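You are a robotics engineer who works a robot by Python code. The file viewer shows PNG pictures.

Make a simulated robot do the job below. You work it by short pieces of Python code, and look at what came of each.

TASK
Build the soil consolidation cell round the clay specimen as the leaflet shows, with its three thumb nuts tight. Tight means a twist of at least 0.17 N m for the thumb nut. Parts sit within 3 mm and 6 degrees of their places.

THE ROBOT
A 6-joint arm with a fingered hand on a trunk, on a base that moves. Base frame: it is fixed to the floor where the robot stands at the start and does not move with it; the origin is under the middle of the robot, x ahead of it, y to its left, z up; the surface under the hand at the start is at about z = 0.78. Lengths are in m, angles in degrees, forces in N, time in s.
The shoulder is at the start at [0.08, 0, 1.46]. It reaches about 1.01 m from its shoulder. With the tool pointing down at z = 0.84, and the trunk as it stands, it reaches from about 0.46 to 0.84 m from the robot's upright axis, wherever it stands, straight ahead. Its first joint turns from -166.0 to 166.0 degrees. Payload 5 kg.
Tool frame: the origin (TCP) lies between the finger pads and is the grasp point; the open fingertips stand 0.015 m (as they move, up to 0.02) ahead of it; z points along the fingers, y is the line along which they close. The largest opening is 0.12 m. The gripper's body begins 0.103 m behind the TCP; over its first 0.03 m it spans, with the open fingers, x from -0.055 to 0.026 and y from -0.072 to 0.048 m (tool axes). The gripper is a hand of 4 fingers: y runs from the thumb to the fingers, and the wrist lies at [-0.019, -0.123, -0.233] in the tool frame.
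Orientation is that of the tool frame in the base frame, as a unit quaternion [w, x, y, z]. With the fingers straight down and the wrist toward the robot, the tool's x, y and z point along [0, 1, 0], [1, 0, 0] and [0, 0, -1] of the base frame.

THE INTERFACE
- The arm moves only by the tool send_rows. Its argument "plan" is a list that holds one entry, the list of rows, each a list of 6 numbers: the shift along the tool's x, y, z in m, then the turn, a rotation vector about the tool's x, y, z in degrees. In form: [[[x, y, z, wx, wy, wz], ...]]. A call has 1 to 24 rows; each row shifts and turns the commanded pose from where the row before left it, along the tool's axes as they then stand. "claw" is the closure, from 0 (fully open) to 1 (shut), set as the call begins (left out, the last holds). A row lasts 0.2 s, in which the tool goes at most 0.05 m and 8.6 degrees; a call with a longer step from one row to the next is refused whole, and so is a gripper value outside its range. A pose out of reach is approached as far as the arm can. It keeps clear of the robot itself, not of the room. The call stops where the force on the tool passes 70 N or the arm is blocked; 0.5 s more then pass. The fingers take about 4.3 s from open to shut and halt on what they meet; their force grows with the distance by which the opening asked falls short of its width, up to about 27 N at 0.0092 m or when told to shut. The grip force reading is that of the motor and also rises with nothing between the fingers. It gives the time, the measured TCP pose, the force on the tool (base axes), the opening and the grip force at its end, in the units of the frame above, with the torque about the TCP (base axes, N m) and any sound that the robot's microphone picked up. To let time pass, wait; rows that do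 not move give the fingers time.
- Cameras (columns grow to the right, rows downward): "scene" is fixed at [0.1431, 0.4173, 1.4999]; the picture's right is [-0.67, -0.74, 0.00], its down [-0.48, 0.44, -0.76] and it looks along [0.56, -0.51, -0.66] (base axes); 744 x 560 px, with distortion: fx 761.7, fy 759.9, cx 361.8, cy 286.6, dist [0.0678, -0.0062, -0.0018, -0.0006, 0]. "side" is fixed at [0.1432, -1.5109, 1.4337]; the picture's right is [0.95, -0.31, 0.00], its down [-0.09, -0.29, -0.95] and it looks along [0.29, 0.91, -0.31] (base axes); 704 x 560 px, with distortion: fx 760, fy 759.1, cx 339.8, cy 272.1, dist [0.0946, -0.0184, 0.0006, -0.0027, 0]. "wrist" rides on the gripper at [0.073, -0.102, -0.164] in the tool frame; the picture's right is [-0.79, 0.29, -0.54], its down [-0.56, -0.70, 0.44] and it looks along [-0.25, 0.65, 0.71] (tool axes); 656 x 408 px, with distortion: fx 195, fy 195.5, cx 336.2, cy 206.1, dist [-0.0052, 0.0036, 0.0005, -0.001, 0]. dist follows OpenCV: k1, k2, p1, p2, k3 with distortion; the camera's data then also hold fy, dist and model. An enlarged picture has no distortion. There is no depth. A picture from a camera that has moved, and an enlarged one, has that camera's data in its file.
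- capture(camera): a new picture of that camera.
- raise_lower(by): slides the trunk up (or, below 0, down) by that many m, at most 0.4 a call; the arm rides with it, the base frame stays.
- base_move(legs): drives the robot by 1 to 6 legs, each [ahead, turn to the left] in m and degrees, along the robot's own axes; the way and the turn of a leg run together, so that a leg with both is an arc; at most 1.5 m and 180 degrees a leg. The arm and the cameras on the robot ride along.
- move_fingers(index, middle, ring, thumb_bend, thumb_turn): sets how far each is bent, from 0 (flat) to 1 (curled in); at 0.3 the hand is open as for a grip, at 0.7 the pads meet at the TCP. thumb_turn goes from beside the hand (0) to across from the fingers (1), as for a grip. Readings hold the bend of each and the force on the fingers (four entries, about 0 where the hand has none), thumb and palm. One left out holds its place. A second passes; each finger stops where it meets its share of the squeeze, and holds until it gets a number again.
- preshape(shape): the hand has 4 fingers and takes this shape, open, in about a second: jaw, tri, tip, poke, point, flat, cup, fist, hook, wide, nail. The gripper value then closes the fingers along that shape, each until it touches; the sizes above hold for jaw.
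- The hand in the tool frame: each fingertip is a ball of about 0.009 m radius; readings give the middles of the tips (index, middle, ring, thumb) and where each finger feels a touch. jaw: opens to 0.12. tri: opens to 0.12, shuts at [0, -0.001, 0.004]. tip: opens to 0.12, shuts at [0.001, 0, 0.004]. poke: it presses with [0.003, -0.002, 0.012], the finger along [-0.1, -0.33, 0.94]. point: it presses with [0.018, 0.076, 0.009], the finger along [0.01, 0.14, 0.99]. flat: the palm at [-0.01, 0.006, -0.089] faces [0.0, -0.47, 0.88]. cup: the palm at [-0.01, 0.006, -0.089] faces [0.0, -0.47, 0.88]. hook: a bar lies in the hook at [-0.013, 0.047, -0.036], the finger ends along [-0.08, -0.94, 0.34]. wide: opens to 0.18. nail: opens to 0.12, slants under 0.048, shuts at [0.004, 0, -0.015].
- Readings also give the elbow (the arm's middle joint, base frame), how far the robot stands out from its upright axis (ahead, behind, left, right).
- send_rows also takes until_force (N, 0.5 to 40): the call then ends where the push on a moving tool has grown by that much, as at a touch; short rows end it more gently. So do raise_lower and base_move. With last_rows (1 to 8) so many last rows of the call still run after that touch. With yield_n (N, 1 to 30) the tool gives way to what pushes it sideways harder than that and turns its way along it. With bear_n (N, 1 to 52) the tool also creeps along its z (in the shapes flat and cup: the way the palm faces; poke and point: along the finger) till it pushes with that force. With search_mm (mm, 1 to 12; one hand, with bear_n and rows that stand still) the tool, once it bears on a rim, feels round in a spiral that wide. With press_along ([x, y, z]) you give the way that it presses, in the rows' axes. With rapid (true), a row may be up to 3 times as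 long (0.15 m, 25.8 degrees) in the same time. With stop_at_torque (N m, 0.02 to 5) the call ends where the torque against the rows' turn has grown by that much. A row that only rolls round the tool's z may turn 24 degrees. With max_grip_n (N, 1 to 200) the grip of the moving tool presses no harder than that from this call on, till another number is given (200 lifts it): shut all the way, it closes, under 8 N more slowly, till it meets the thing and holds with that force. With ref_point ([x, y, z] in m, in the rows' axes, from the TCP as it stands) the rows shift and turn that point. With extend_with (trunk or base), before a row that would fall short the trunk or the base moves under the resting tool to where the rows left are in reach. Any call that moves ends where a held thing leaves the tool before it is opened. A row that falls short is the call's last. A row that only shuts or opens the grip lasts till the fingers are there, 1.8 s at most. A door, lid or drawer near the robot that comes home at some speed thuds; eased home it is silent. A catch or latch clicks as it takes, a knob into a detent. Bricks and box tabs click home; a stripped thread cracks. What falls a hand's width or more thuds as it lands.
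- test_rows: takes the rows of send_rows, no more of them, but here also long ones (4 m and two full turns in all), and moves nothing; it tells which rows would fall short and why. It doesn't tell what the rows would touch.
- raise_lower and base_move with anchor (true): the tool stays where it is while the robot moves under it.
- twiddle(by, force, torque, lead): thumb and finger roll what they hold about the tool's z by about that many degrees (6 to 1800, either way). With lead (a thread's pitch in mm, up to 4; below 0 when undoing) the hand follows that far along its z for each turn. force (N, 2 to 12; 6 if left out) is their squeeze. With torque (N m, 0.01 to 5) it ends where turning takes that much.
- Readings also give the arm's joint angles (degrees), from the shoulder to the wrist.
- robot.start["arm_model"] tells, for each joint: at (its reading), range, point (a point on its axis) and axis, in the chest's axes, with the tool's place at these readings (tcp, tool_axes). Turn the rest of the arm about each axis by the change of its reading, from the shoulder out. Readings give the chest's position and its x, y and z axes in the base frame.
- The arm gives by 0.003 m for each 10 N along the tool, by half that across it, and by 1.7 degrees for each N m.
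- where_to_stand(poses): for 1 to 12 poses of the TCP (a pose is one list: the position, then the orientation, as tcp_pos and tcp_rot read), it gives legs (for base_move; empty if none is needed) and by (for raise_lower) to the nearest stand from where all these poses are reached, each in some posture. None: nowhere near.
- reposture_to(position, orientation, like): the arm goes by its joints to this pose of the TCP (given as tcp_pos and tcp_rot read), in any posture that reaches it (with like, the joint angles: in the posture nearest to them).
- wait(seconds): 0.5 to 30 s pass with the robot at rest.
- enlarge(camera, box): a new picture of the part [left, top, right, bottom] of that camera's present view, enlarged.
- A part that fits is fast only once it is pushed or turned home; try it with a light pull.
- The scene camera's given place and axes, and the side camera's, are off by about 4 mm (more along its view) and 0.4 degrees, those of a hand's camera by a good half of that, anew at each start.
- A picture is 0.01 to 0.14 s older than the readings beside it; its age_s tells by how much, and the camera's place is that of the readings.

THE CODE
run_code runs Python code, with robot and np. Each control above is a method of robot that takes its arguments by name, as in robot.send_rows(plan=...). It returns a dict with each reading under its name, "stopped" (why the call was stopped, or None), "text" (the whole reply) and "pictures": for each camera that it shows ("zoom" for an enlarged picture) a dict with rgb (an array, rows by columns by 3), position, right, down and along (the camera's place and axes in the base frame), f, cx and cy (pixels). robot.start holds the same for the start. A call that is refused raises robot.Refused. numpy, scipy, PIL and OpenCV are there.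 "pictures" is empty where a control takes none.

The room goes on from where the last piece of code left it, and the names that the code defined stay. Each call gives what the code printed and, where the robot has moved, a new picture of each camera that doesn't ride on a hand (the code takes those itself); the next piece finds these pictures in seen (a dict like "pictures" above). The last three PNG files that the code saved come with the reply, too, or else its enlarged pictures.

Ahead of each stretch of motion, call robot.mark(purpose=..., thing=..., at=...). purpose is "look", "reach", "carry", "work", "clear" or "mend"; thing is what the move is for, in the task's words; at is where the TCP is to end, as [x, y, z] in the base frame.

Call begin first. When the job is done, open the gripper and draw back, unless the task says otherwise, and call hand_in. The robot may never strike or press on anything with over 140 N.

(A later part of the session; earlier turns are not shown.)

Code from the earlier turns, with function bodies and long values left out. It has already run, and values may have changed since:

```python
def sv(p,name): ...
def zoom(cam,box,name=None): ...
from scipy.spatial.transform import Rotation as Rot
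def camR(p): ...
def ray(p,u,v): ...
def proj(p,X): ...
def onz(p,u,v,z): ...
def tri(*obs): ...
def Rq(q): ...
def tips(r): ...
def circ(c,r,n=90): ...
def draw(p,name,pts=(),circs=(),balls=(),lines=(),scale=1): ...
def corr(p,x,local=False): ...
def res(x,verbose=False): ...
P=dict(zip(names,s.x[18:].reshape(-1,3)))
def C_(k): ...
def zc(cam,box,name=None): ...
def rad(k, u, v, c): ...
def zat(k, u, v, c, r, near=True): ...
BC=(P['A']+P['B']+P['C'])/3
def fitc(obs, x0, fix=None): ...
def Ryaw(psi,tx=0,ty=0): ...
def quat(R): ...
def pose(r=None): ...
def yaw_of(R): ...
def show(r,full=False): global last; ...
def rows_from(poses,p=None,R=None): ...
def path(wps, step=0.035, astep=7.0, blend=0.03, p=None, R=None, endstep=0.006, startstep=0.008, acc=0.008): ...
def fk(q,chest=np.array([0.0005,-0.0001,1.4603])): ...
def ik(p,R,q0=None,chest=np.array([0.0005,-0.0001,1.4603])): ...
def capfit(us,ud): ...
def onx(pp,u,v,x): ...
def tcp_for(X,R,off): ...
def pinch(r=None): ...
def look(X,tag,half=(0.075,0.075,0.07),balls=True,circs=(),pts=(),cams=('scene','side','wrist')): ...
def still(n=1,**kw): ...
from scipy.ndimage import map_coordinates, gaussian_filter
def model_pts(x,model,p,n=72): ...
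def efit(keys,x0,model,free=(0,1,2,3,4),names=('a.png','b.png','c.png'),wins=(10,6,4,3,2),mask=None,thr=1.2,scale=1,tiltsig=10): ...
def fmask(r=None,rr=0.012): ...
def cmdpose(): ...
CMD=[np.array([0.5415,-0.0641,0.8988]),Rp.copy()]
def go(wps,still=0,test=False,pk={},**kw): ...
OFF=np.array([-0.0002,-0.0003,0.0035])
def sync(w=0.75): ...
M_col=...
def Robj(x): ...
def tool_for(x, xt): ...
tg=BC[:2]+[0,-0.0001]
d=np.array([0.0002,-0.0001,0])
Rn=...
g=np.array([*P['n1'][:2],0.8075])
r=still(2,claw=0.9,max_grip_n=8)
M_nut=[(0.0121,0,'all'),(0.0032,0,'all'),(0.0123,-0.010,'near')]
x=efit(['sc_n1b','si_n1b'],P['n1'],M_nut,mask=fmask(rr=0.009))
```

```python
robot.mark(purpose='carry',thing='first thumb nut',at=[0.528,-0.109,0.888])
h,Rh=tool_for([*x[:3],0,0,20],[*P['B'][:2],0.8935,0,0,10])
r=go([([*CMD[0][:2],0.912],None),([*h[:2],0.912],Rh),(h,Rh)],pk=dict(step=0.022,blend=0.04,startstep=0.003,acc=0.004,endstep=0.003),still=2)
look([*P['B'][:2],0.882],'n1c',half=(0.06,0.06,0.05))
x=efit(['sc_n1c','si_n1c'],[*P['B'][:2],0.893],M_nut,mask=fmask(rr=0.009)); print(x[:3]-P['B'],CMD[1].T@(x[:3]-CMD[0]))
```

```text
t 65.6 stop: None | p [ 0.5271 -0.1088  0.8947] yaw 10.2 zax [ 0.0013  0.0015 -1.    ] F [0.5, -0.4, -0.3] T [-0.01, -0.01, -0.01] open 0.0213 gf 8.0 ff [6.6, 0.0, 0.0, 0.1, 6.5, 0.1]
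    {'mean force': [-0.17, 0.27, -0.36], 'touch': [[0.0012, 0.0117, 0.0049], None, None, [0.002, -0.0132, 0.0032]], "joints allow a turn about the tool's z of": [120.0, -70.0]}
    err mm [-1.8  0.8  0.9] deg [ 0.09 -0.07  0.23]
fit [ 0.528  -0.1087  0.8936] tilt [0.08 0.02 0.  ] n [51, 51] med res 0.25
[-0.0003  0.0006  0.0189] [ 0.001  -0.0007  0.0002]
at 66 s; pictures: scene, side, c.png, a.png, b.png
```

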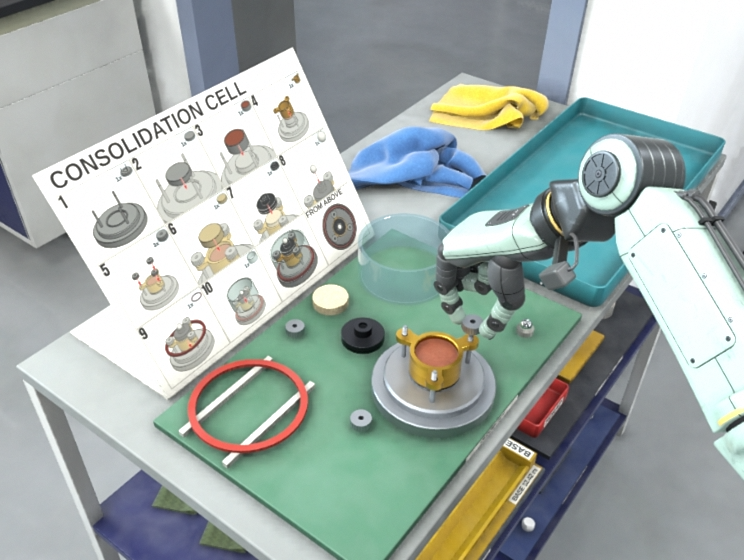

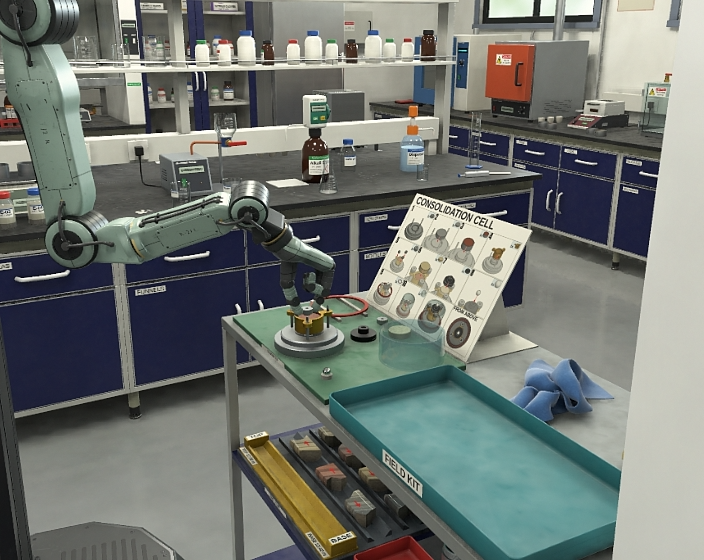

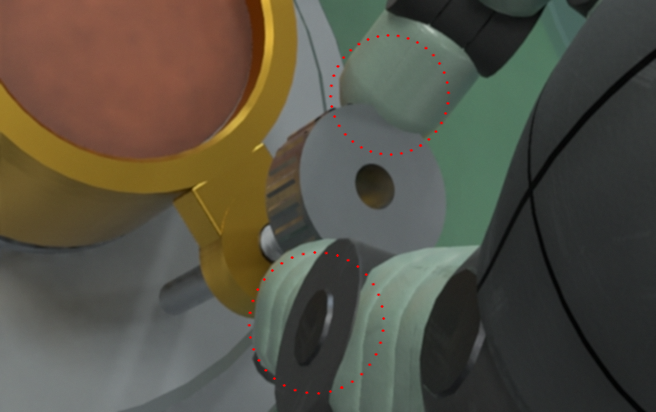

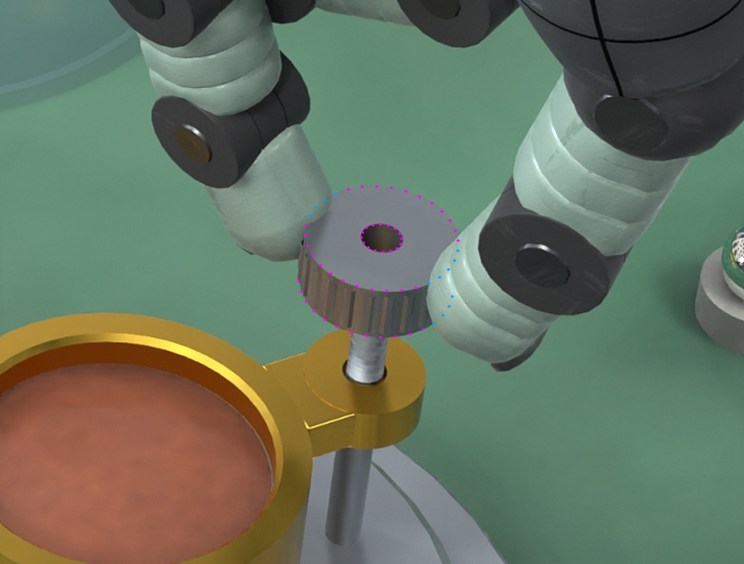

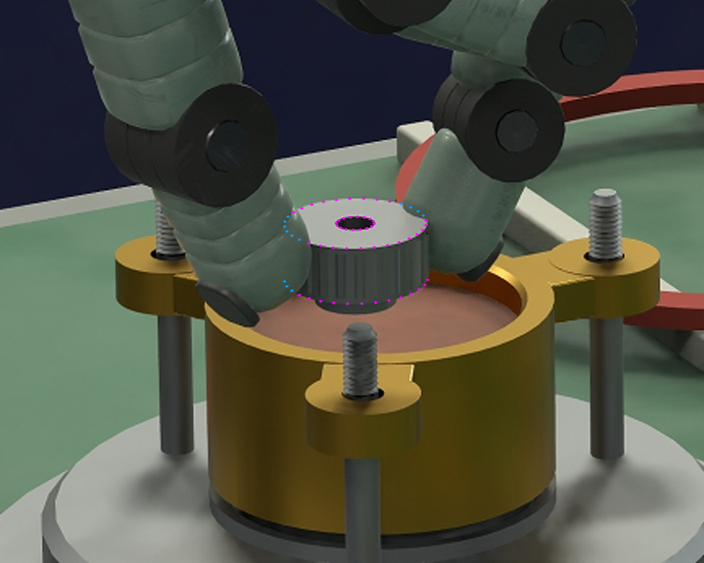

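```python
pp=C_('si_n1c'); im=np.asarray(pp['rgb'],float).mean(2)
for n in 'AB':
    v=np.array(pp['position'])-P[n]; v[2]=0; v/=np.linalg.norm(v); zs=np.linspace(0.8645,0.873,200)
    U=proj(pp,[[*(P[n]+v*0.003)[:2],z] for z in zs]); I=map_coordinates(im,[U[:,1],U[:,0]],order=1); I-=np.polyval(np.polyfit(zs-0.87,I,2),zs-0.87)
    ps=np.linspace(0.6,2.5,200); print(n,'pitch',ps[np.argmax([abs((I*np.exp(2j*np.pi*zs*1e3/q)).sum()) for q in ps])])
d=np.r_[P['B'][:2]-x[:2],0]
r=go([(CMD[0]+d+[0,0,-0.002],None),(CMD[0]+d+[0,0,-0.014],None)],pk=dict(step=0.0011,startstep=0.0015,endstep=0.001,acc=0.001,blend=0.001),until_force=3)
look([*P['B'][:2],0.882],'n1d',half=(0.06,0.06,0.05))
x=efit(['sc_n1d','si_n1d'],[*P['B'][:2],pose()[0][2]-0.001],M_nut,mask=fmask(rr=0.009)); print(x[:3]-P['B'])
```

```text
A pitch 1.001005025125628
B pitch 2.5
t 68.6 stop: None | p [ 0.5281 -0.1103  0.8825] yaw 10.2 zax [ 0.0013  0.0015 -1.    ] F [-0.3, 0.0, 0.1] T [0.01, -0.01, 0.0] open 0.0209 gf 8.0 ff [6.7, 0.0, 0.0, 0.0, 6.4, 0.0]
    {'touch': [[0.0014, 0.0104, 0.0048], None, None, [0.0001, -0.0133, 0.0022]], "joints allow a turn about the tool's z of": [120.0, -80.0]}
    err mm [-1.1 -0.1  2.7] deg [ 0.09 -0.07  0.23]
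fit [ 0.5283 -0.1094  0.8805] tilt [-0.06 -0.57  0.  ] n [50, 49] med res 0.26
[-0.     -0.0001  0.0059]
at 69 s; pictures: scene, side, c.png, a.png, b.png
```

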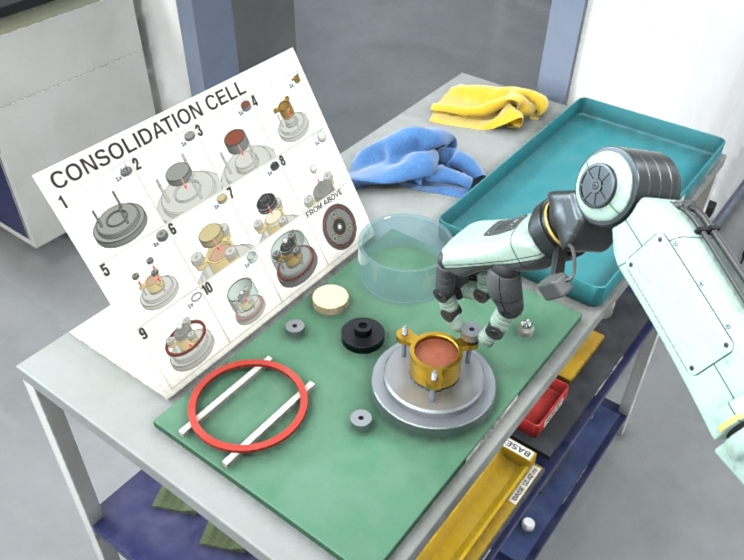

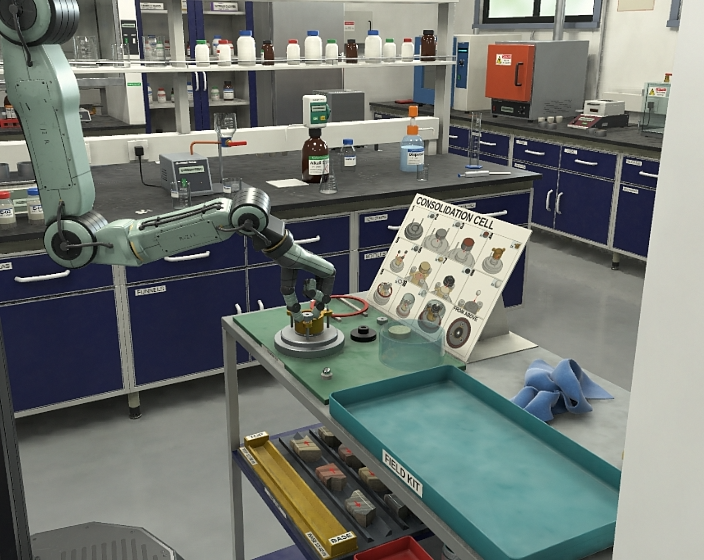

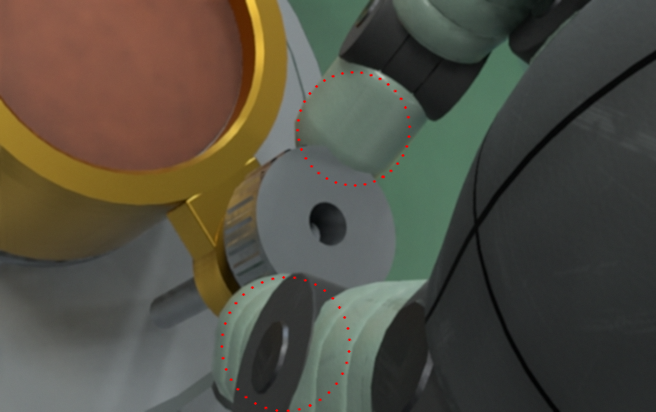

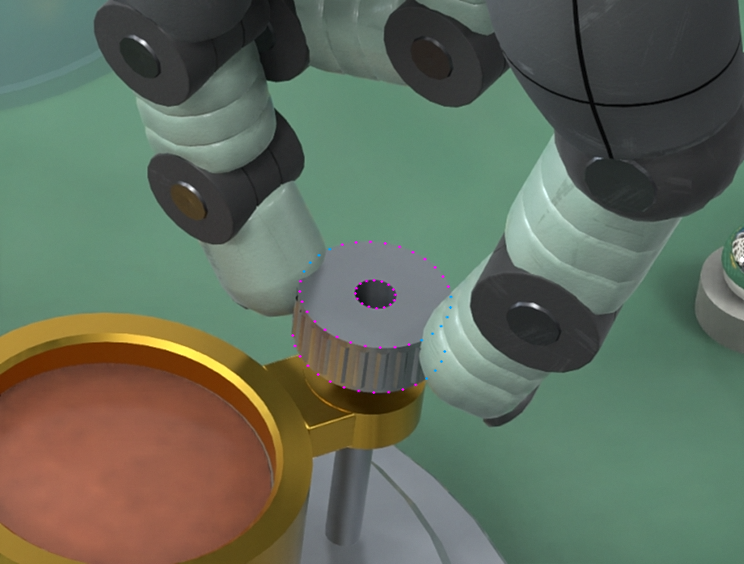

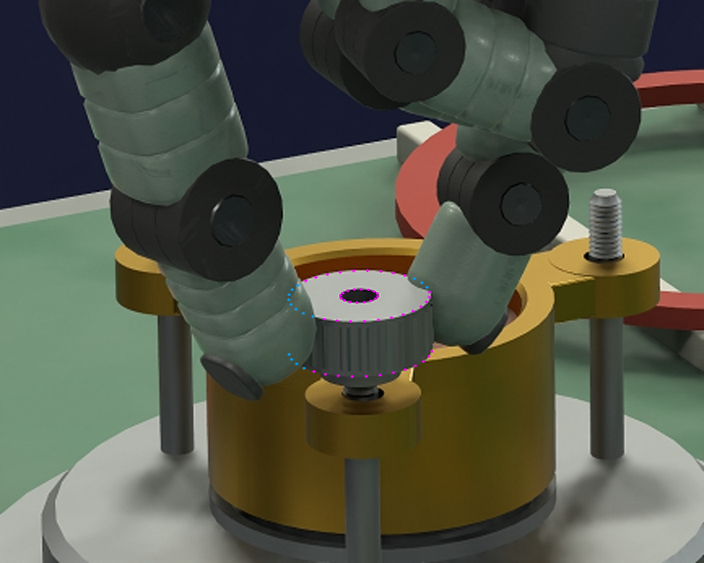

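```python
r=go([(CMD[0]+[0,0,-0.004],None)],pk=dict(step=0.0007,startstep=0.001,endstep=0.001,acc=0.001,blend=0.001),until_force=3)
look([*P['B'][:2],0.882],'n1e',half=(0.06,0.06,0.05))
x=efit(['sc_n1e','si_n1e'],[*P['B'][:2],0.879],M_nut,mask=fmask(rr=0.009)); print(x[:3]-P['B'])
```

```text
t 69.9 stop: stopped in row 4: the force on the tool changed by as much as was asked; the commanded pose now lies on the row's line, as far along as the tool got | p [ 0.5281 -0.1104  0.8821] yaw 10.2 zax [ 0.0013  0.0015 -1.    ] F [0.3, 0.0, 0.7] T [0.0, -0.01, 0.0] open 0.0209 gf 8.1 ff [7.0, 0.1, 0.1, 0.1, 6.8, 0.1]
    {'touch': [[0.0012, 0.0113, 0.0054], None, None, [0.0007, -0.013, 0.0029]], "joints allow a turn about the tool's z of": [120.0, -80.0], 'stopped in row 4': "the force on the tool changed by as much as was asked; the commanded pose now lies on the row's line, as far along as the tool got"}
    err mm [-1.1 -0.2  6.3] deg [ 0.09 -0.07  0.23]
fit [ 0.5283 -0.1094  0.8805] tilt [-0.07 -0.49  0.  ] n [51, 50] med res 0.26
[-0.     -0.0001  0.0059]
at 70 s; pictures: scene, side, c.png, a.png, b.png
```

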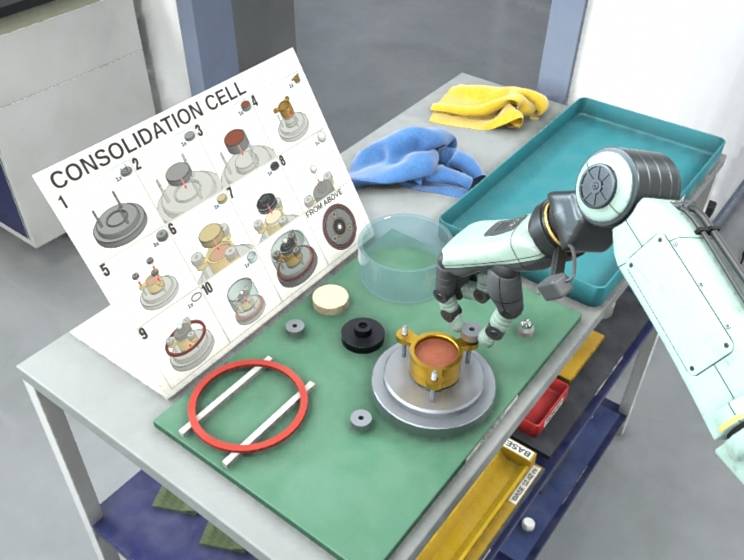

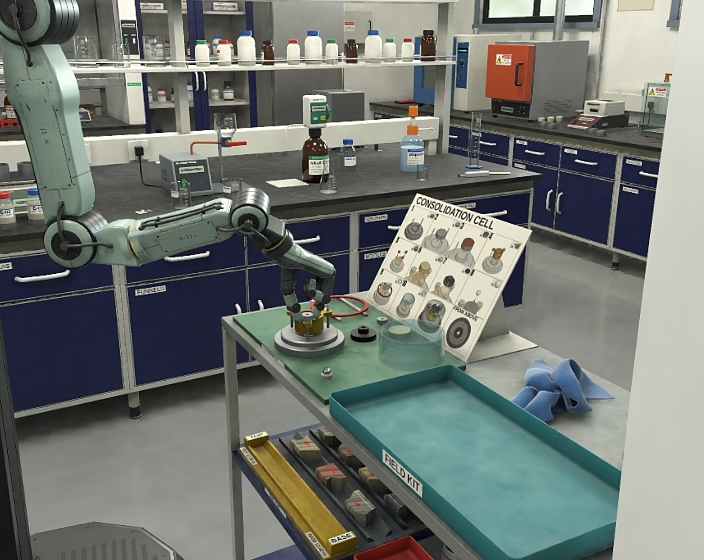

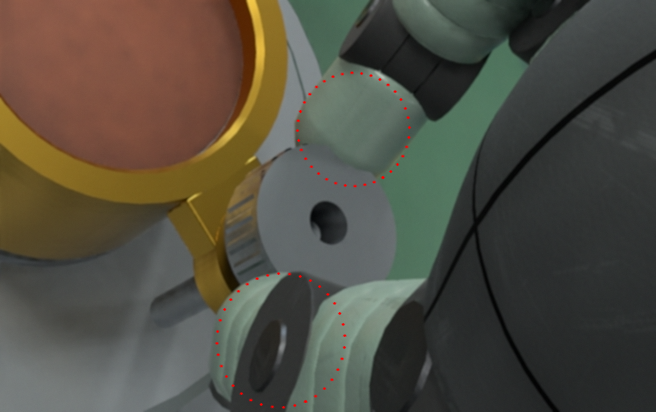

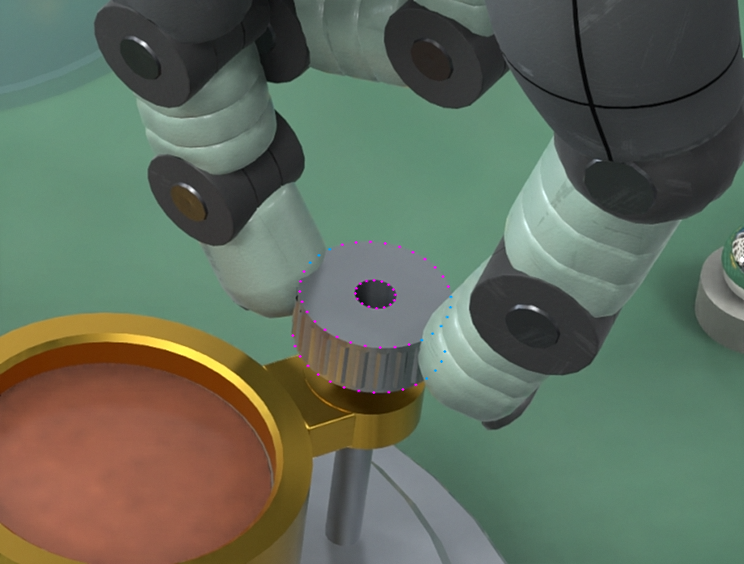

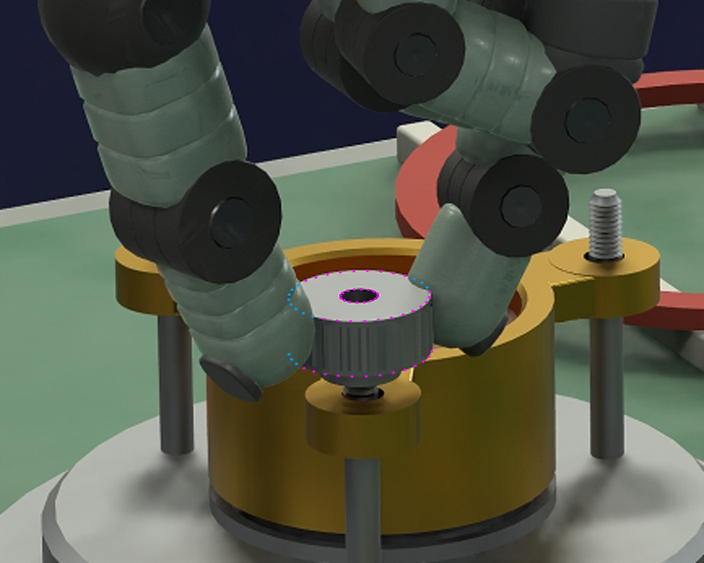

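```python
robot.mark(purpose='work',thing='first thumb nut',at=[0.528,-0.109,0.877])
r=show(robot.twiddle(by=360,lead=1.0,torque=0.25,force=6),True)
look([*P['B'][:2],0.882],'n1f',half=(0.06,0.06,0.05))
x=efit(['sc_n1f','si_n1f'],[*P['B'][:2],0.8795],M_nut,mask=fmask(rr=0.009)); print(x[:3]-P['B'])
```

```text
clock: 88.4
tcp_pos: [0.5279, -0.1109, 0.8794]
tcp_rot: [0.0, 0.641, 0.767, 0.001]
wrist_force: [-0.3, 0.1, -0.1]
ft_torque: [-0.02, 0.01, 0.0]
opening: 0.0236
gripper_force: 0.2
shape: tip
bend: [0.61, 0.95, 0.97, 0.64, 1.0]
finger forces: [0.0, 0.0, 0.0, 0.0, 0.1, 0.0]
fingertips: [[0.0079, 0.0221, 0.0048], [-0.0113, -0.0037, -0.0597], [-0.0321, -0.0078, -0.0701], [-0.0074, -0.0233, 0.0042]]
joint angles: [24.6, -1.7, 0.0, 108.4, 20.8, -75.9, -34.3]
elbow: [0.1032, -0.0106, 1.0545]
trunk travel left (down, up): [-0.739, 0.101]
robot x, y, heading: [-0.0004, 0.001, -0.2]
stands out: [0.583, 0.296, 0.338, 0.338]
chest position: [0.0004, 0.0, 1.4603]
chest axes: [[1.0, -0.0001, 0.0], [0.0001, 1.0, 0.0], [0.0, 0.0, 1.0]]
fingers rolled: 361.0
strokes: 9
fit [ 0.5283 -0.1094  0.8791] tilt [ 0.02 -0.65  0.  ] n [63, 56] med res 0.25
[-0.     -0.0001  0.0045]
at 88 s; pictures: scene, side, c.png, a.png, b.png
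```

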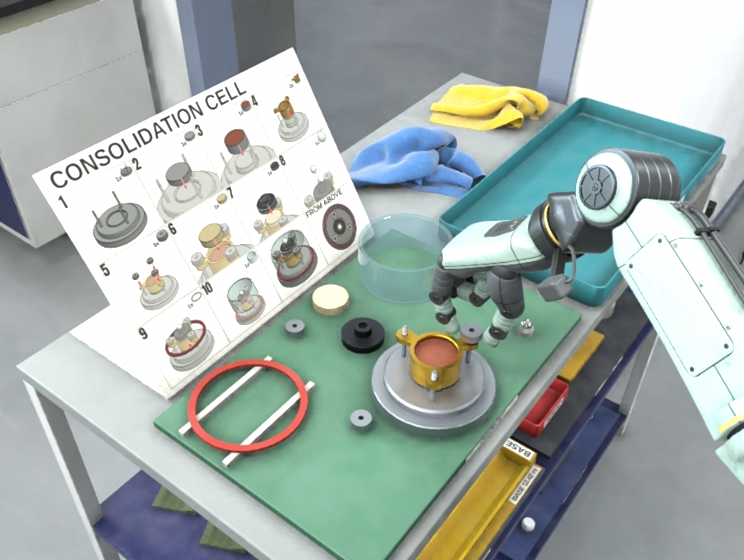

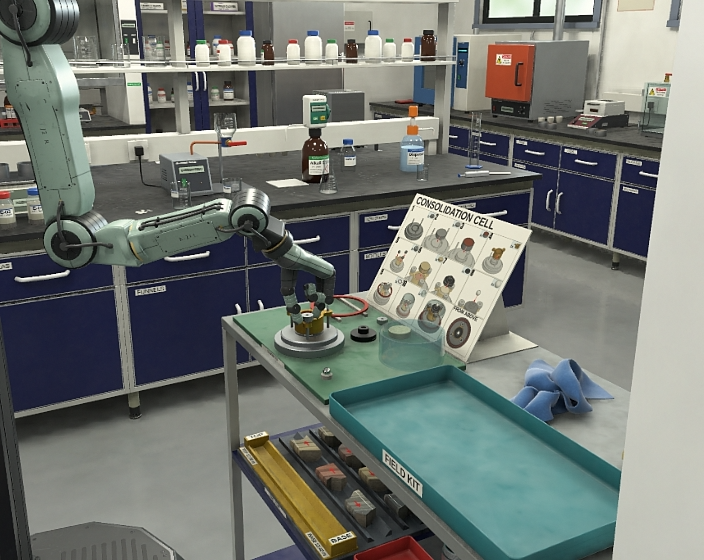

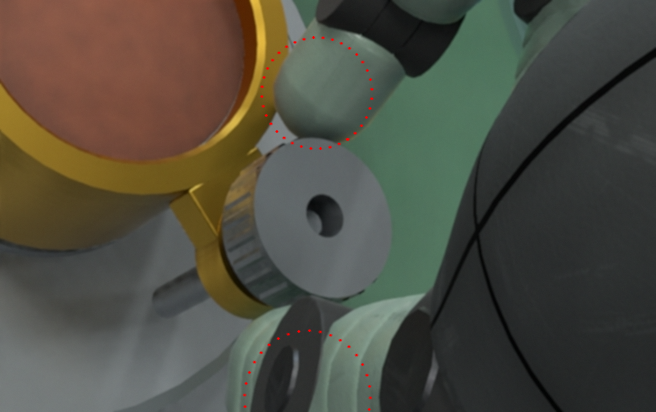

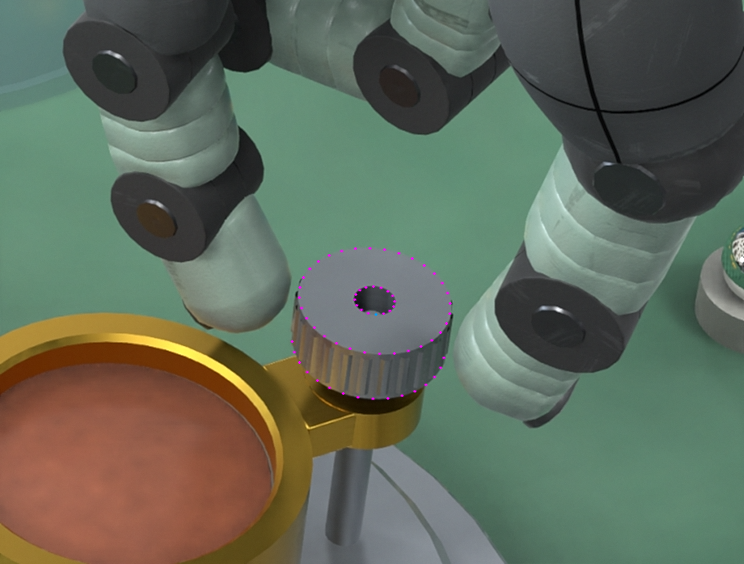

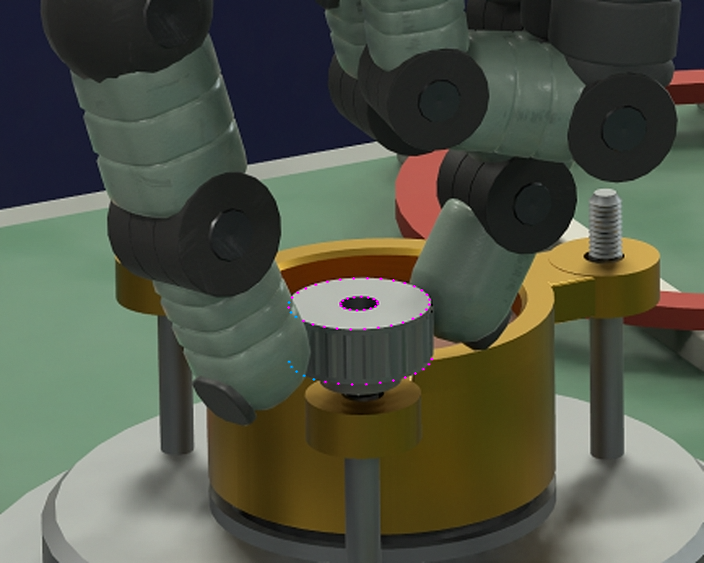

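```python
CMD[0]=np.array([0.5285,-0.1102,0.8792]); CMD[1]=Ryaw(10.2)
r=go([(CMD[0],Ryaw(-10))],pk=dict(startstep=0.03,endstep=0.03,acc=0.02))
r=show(robot.twiddle(by=1100,lead=1.2,torque=0.25,force=6),True)
look([*P['B'][:2],0.878],'n1g',half=(0.06,0.06,0.05))
x=efit(['sc_n1g','si_n1g'],[*P['B'][:2],0.877],M_nut,mask=fmask(rr=0.009)); print(x[:3]-P['B'])
```

```text
t 89.7 stop: None | p [ 0.5279 -0.1115  0.8788] yaw -10.0 zax [ 0.0043  0.001  -1.    ] F [0.6, -0.3, -0.4] T [0.03, 0.01, 0.03] open 0.0271 gf 0.1 ff [0.0, 0.0, 0.0, 0.1, 0.0, 0.0]
    {"joints allow a turn about the tool's z of": [100.0, -100.0]}
    err mm [-0.6 -1.3 -0.4] deg [ 0.06 -0.25  0.02]
clock: 160.6
tcp_pos: [0.5282, -0.1113, 0.8765]
tcp_rot: [0.0, 0.999, 0.044, -0.006]
wrist_force: [-0.1, 0.5, 0.8]
mean force: [-1.43, -0.27, -0.03]
ft_torque: [-0.01, 0.02, 0.04]
opening: 0.0296
gripper_force: 0.1
shape: tip
bend: [0.59, 0.95, 0.96, 0.6, 1.0]
finger forces: [0.1, 0.0, 0.1, 0.0, 0.0, 0.0]
fingertips: [[0.0007, 0.0236, 0.0052], [-0.0114, -0.0068, -0.0582], [-0.0329, -0.0076, -0.0677], [-0.0012, -0.0244, 0.0031]]
joint angles: [-1.4, 6.1, 0.0, 98.9, -37.6, -100.2, 77.5]
elbow: [0.1609, 0.0001, 1.0558]
trunk travel left (down, up): [-0.739, 0.101]
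robot x, y, heading: [-0.0004, 0.001, -0.2]
stands out: [0.609, 0.296, 0.338, 0.338]
chest position: [0.0005, 0.0, 1.4603]
chest axes: [[1.0, 0.0, -0.0001], [0.0, 1.0, 0.0], [0.0001, 0.0, 1.0]]
fingers rolled: 1100.0
strokes: 26
fit [ 0.5281 -0.1094  0.8752] tilt [-0.06 -0.91  0.  ] n [47, 47] med res 0.24
[-0.0002 -0.0001  0.0005]
at 161 s; pictures: scene, side, c.png, a.png, b.png
```

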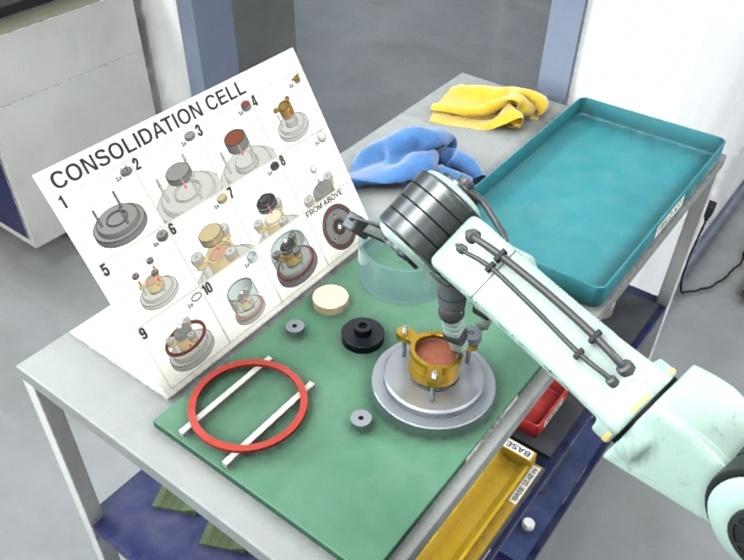

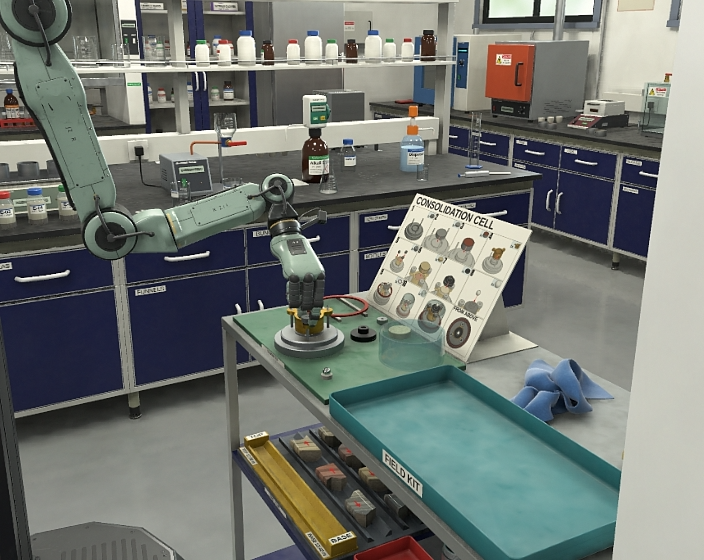

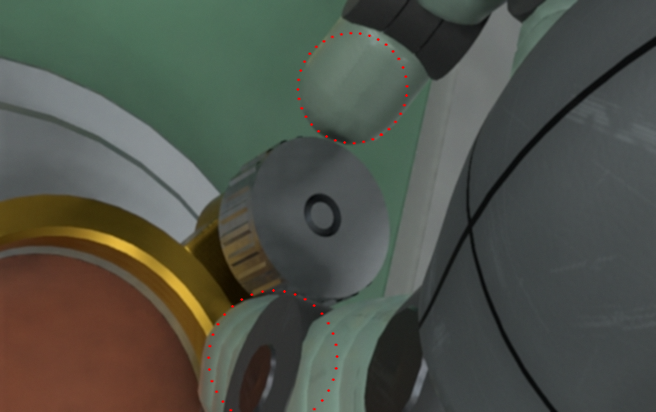

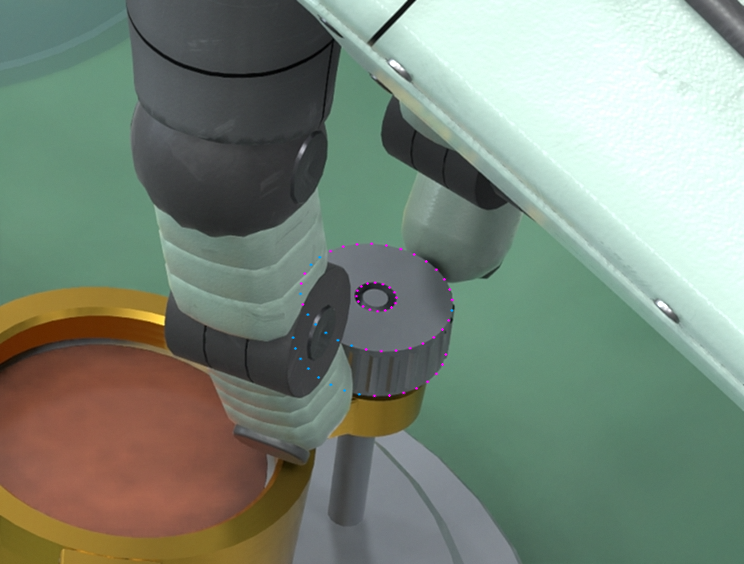

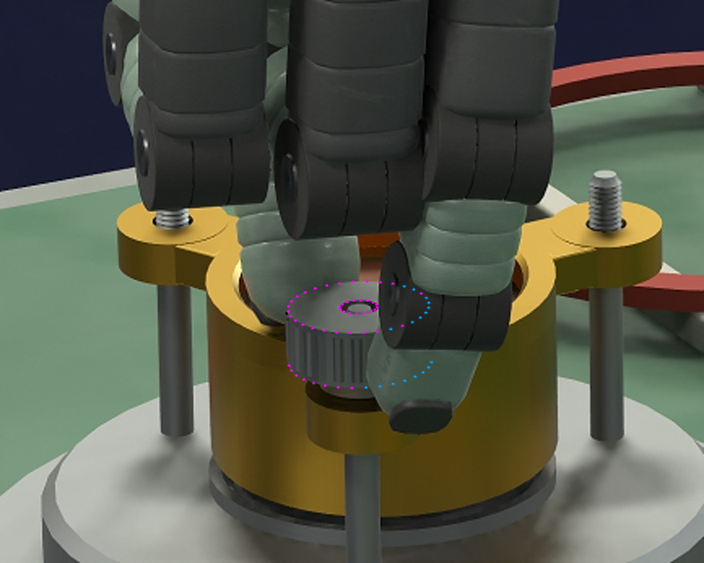

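```python
print({k:v for k,v in r.items() if k not in robot.start}, r['stopped'])
look([*BC[:2],0.852],'k8',half=(0.07,0.075,0.07))
M_col2=M_col[:3]+M_col[3:7]
xk=efit(['sc_k8','si_k8'],[*tg,0.8645,3.3,-1.2,10],M_col2,free=range(6),mask=fmask(rr=0.014),scale=1.5)
print(xk[:2]-BC[:2],[ (xk[:3]+Robj(xk)@[0.045*np.cos(a),0.045*np.sin(a),0]) for a in np.radians([0,120,240])])
draw(C_('wr_k8'),'c.png',scale=1.5);
```

```text
{'mean force': [-1.43, -0.27, -0.03], 'fingers rolled': 1100.0, 'strokes': 26} None
fit [ 0.5436 -0.0679  0.8639] tilt [ 4.31 -1.56 10.13] n [221, 168] med res 0.48
[-0.0001 -0.0006] [array([ 0.5879, -0.0601,  0.8657]), array([ 0.5146, -0.0336,  0.8657]), array([ 0.5284, -0.1101,  0.8604])]
at 161 s; pictures: a.png, b.png, c.png
```

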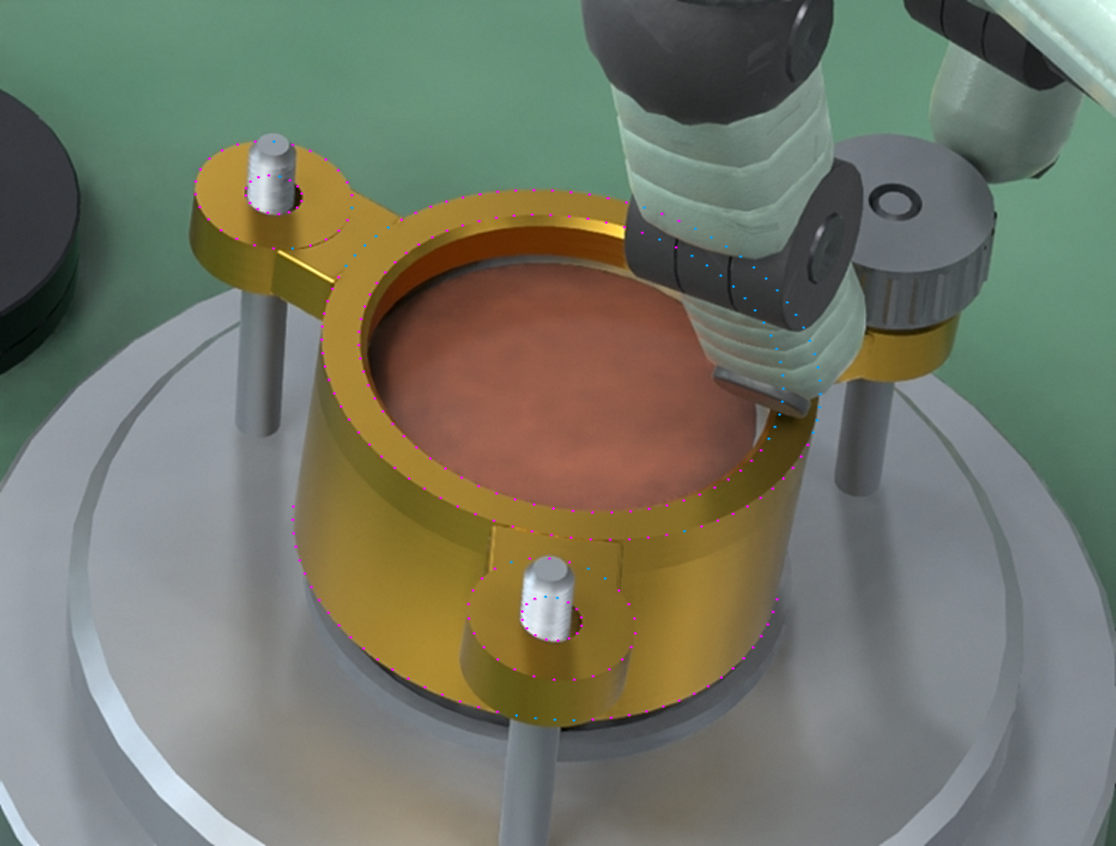

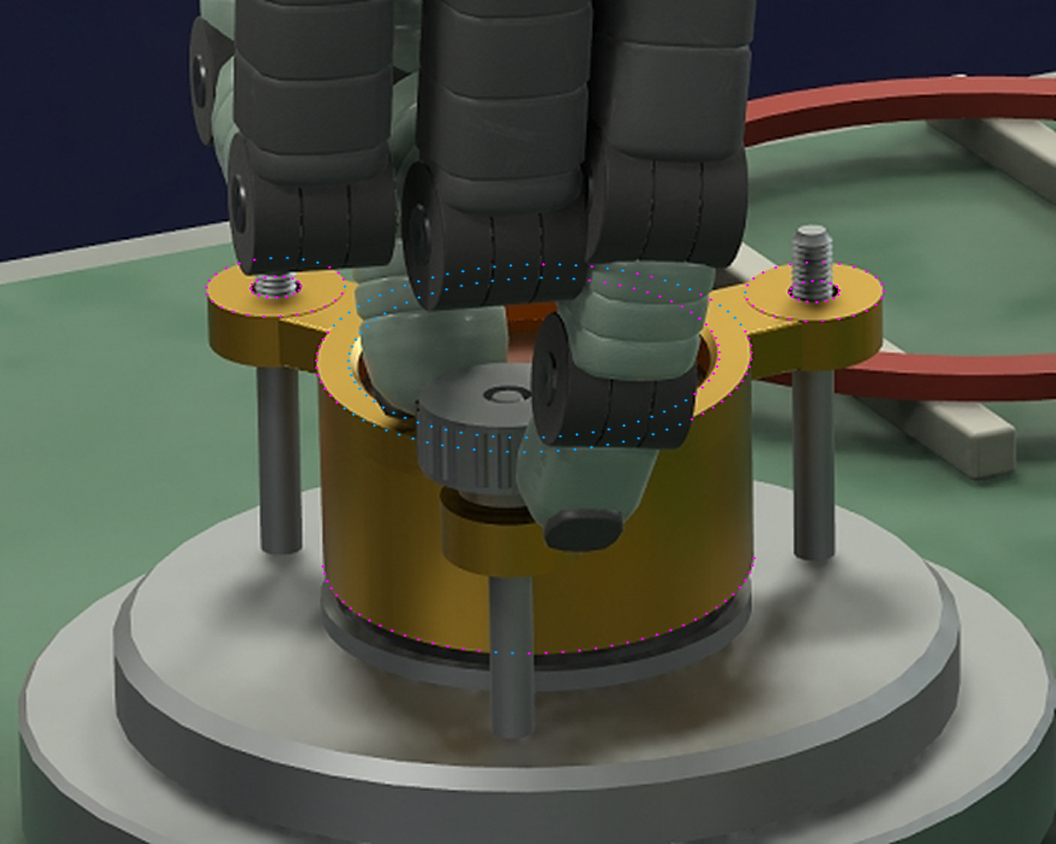

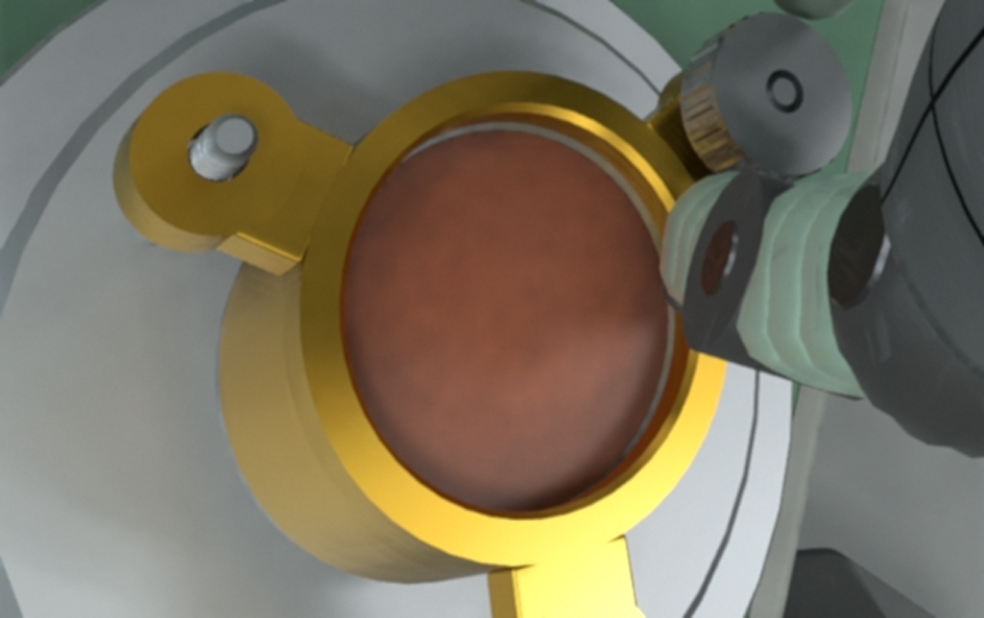

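```python
robot.mark(purpose='mend',thing='first thumb nut',at=[0.528,-0.110,0.879])
print(cmdpose()[0])
CMD[0]=(pose()[0]+cmdpose()[0])/2; CMD[1]=Rot.from_matrix([pose()[1],cmdpose()[1]]).mean().as_matrix()
g=np.array([0.5283,-0.1100,0.8775])
r=go([(g,Ryaw(-75)),(g,Ryaw(-25)),(g-[0,0,0.0015],Ryaw(-15))],pk=dict(startstep=0.02,endstep=0.02,acc=0.015))
r=show(robot.twiddle(by=-480,lead=-1.3,force=8),True)
look([*P['B'][:2],0.878],'n1h',half=(0.06,0.06,0.05),cams=('scene','side'))
x=efit(['sc_n1h','si_n1h'],[*P['B'][:2],0.877],M_nut,mask=fmask(rr=0.009),names=(None,None)); print(x[:3]-P['B'])
look([*BC[:2],0.852],'k9',half=(0.07,0.075,0.07))
xk=efit(['sc_k9','si_k9'],[*tg,0.863,1,0,10],M_col2,free=range(6),mask=fmask(rr=0.014))
```

```text
[ 0.5283 -0.1104  0.8769]
t 163.4 stop: None | p [ 0.5285 -0.1108  0.8761] yaw -14.7 zax [-0.0004 -0.0028 -1.    ] F [-0.4, -0.2, 0.3] T [-0.03, 0.0, 0.0] open 0.0295 gf 0.0 ff [0.0, 0.0, 0.0, 0.0, 0.1, 0.0]
    {"joints allow a turn about the tool's z of": [100.0, -110.0]}
    err mm [ 0.2 -0.8  0.1] deg [-0.16  0.02  0.3 ]
clock: 227.6
tcp_pos: [0.5272, -0.1093, 0.8783]
tcp_rot: [0.01, 0.793, 0.61, -0.002]
wrist_force: [-0.6, 0.6, -1.1]
mean force: [-0.05, 0.23, -0.26]
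ft_torque: [0.03, 0.03, -0.01]
opening: 0.0308
gripper_force: 0.0
shape: tip
bend: [0.6, 0.96, 0.96, 0.6, 1.0]
finger forces: [0.0, 0.0, 0.0, 0.1, 0.0, 0.0]
fingertips: [[-0.0002, 0.0229, 0.0048], [-0.0104, -0.0059, -0.0607], [-0.0328, -0.0084, -0.0672], [0.0003, -0.0245, 0.0036]]
joint angles: [16.1, -5.7, 0.0, 112.2, 0.0, -68.7, -1.4]
elbow: [0.0798, 0.0034, 1.0514]
trunk travel left (down, up): [-0.739, 0.101]
robot x, y, heading: [-0.0004, 0.001, -0.2]
stands out: [0.584, 0.296, 0.338, 0.338]
chest position: [0.0004, 0.0, 1.4603]
chest axes: [[1.0, 0.0, 0.0], [0.0, 1.0, 0.0], [0.0, 0.0, 1.0]]
fingers rolled: -480.0
strokes: 7
fit [ 0.5283 -0.1093  0.8764] tilt [ 0.04 -0.64  0.  ] n [53, 63] med res 0.25
[-0.     -0.      0.0017]
fit [ 0.5433 -0.0669  0.8627] tilt [ 0.79 -0.18  9.77] n [256, 109] med res 0.26
at 228 s; pictures: scene, side, c.png, a.png, b.png
```

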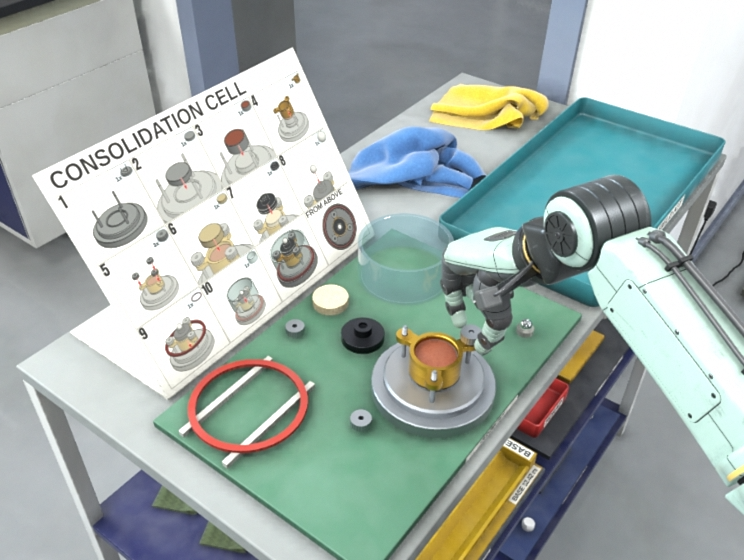

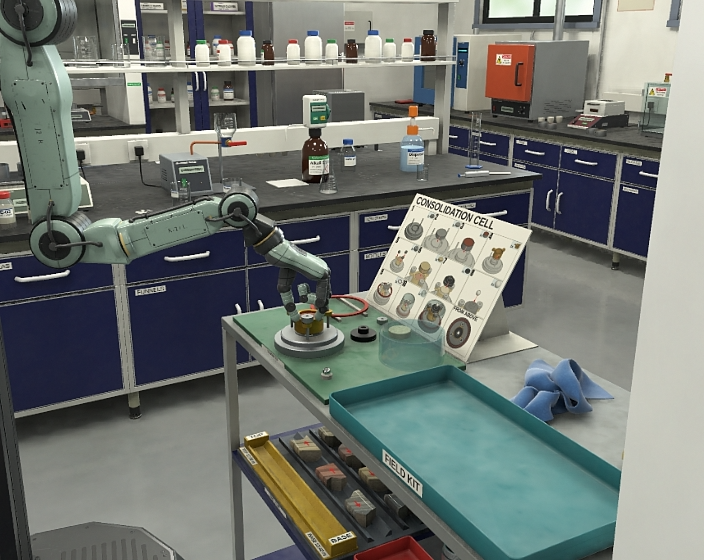

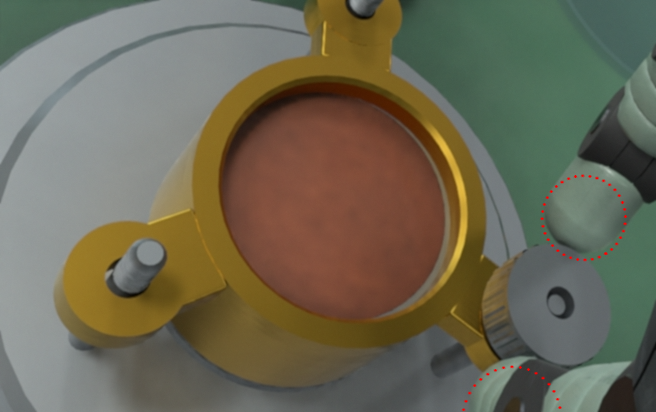

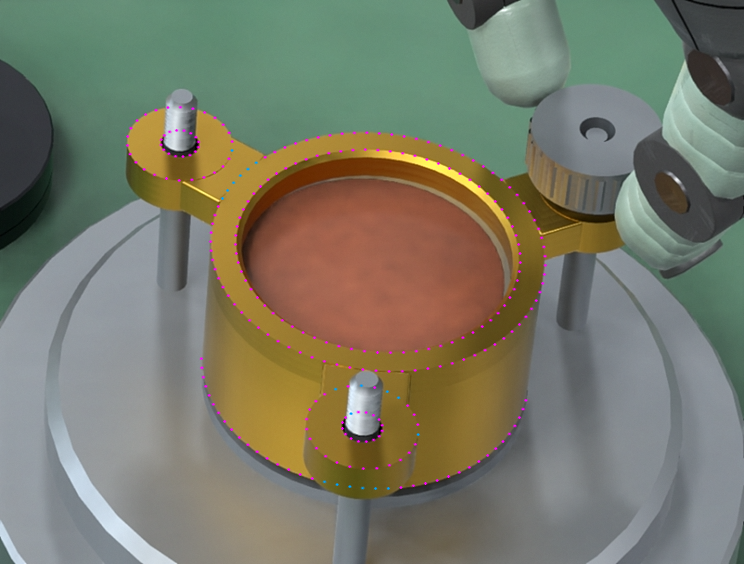

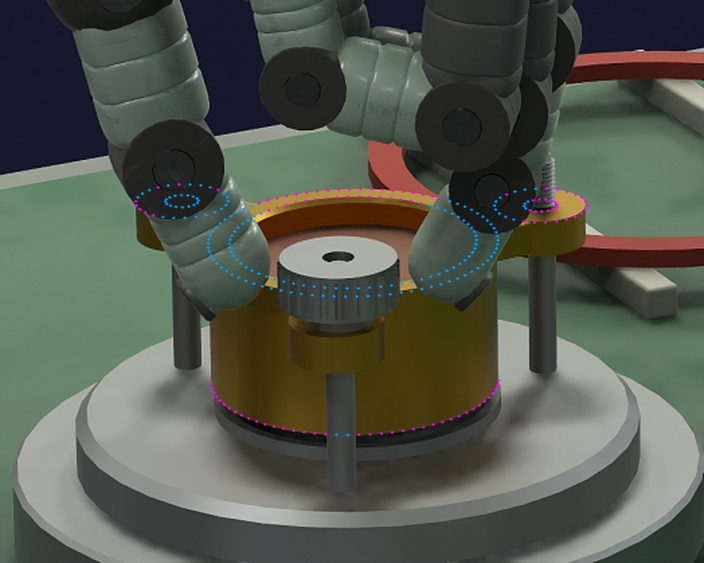

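```python
def resync():
    c=cmdpose(); CMD[0]=(pose()[0]+c[0])/2; CMD[1]=Rot.from_matrix([pose()[1],c[1]]).mean().as_matrix()
resync(); print(CMD[0])
robot.mark(purpose='reach',thing='second thumb nut',at=[0.562,0.034,0.808])
Rn=Ryaw(0); g=np.array([*P['n3'][:2],0.832])
r=go([([*CMD[0][:2],0.92],None),([*g[:2],0.92],Rn),(g,Rn)],pk=dict(step=0.025,blend=0.022,startstep=0.004,acc=0.005),still=1,claw=0.68)
print(r['fingertips'],cmdpose()[0])
look([*P['n3'][:2],0.815],'n3a',half=(0.08,0.08,0.06),circs=[(P['n3'],0.0122)],pts=[P['n3']])
```

```text
[ 0.5275 -0.1095  0.8786]
t 231.0 stop: None | p [0.5613 0.0337 0.8321] yaw -0.3 zax [ 0.0014  0.0014 -1.    ] F [0.0, -0.1, -0.3] T [-0.02, -0.02, -0.01] open 0.0377 gf 0.0 ff [0.1, 0.1, 0.1, 0.0, 0.0, 0.0]
    {"joints allow a turn about the tool's z of": [120.0, -160.0]}
    err mm [-1.1 -0.4  0.1] deg [ 0.08 -0.08 -0.32]
[[0.0006, 0.0276, 0.0049], [-0.0109, -0.0043, -0.0565], [-0.0325, -0.0079, -0.0661], [-0.0003, -0.0287, 0.0039]] [0.5618 0.0339 0.8325]
at 231 s; pictures: scene, side, a.png, b.png, c.png
```

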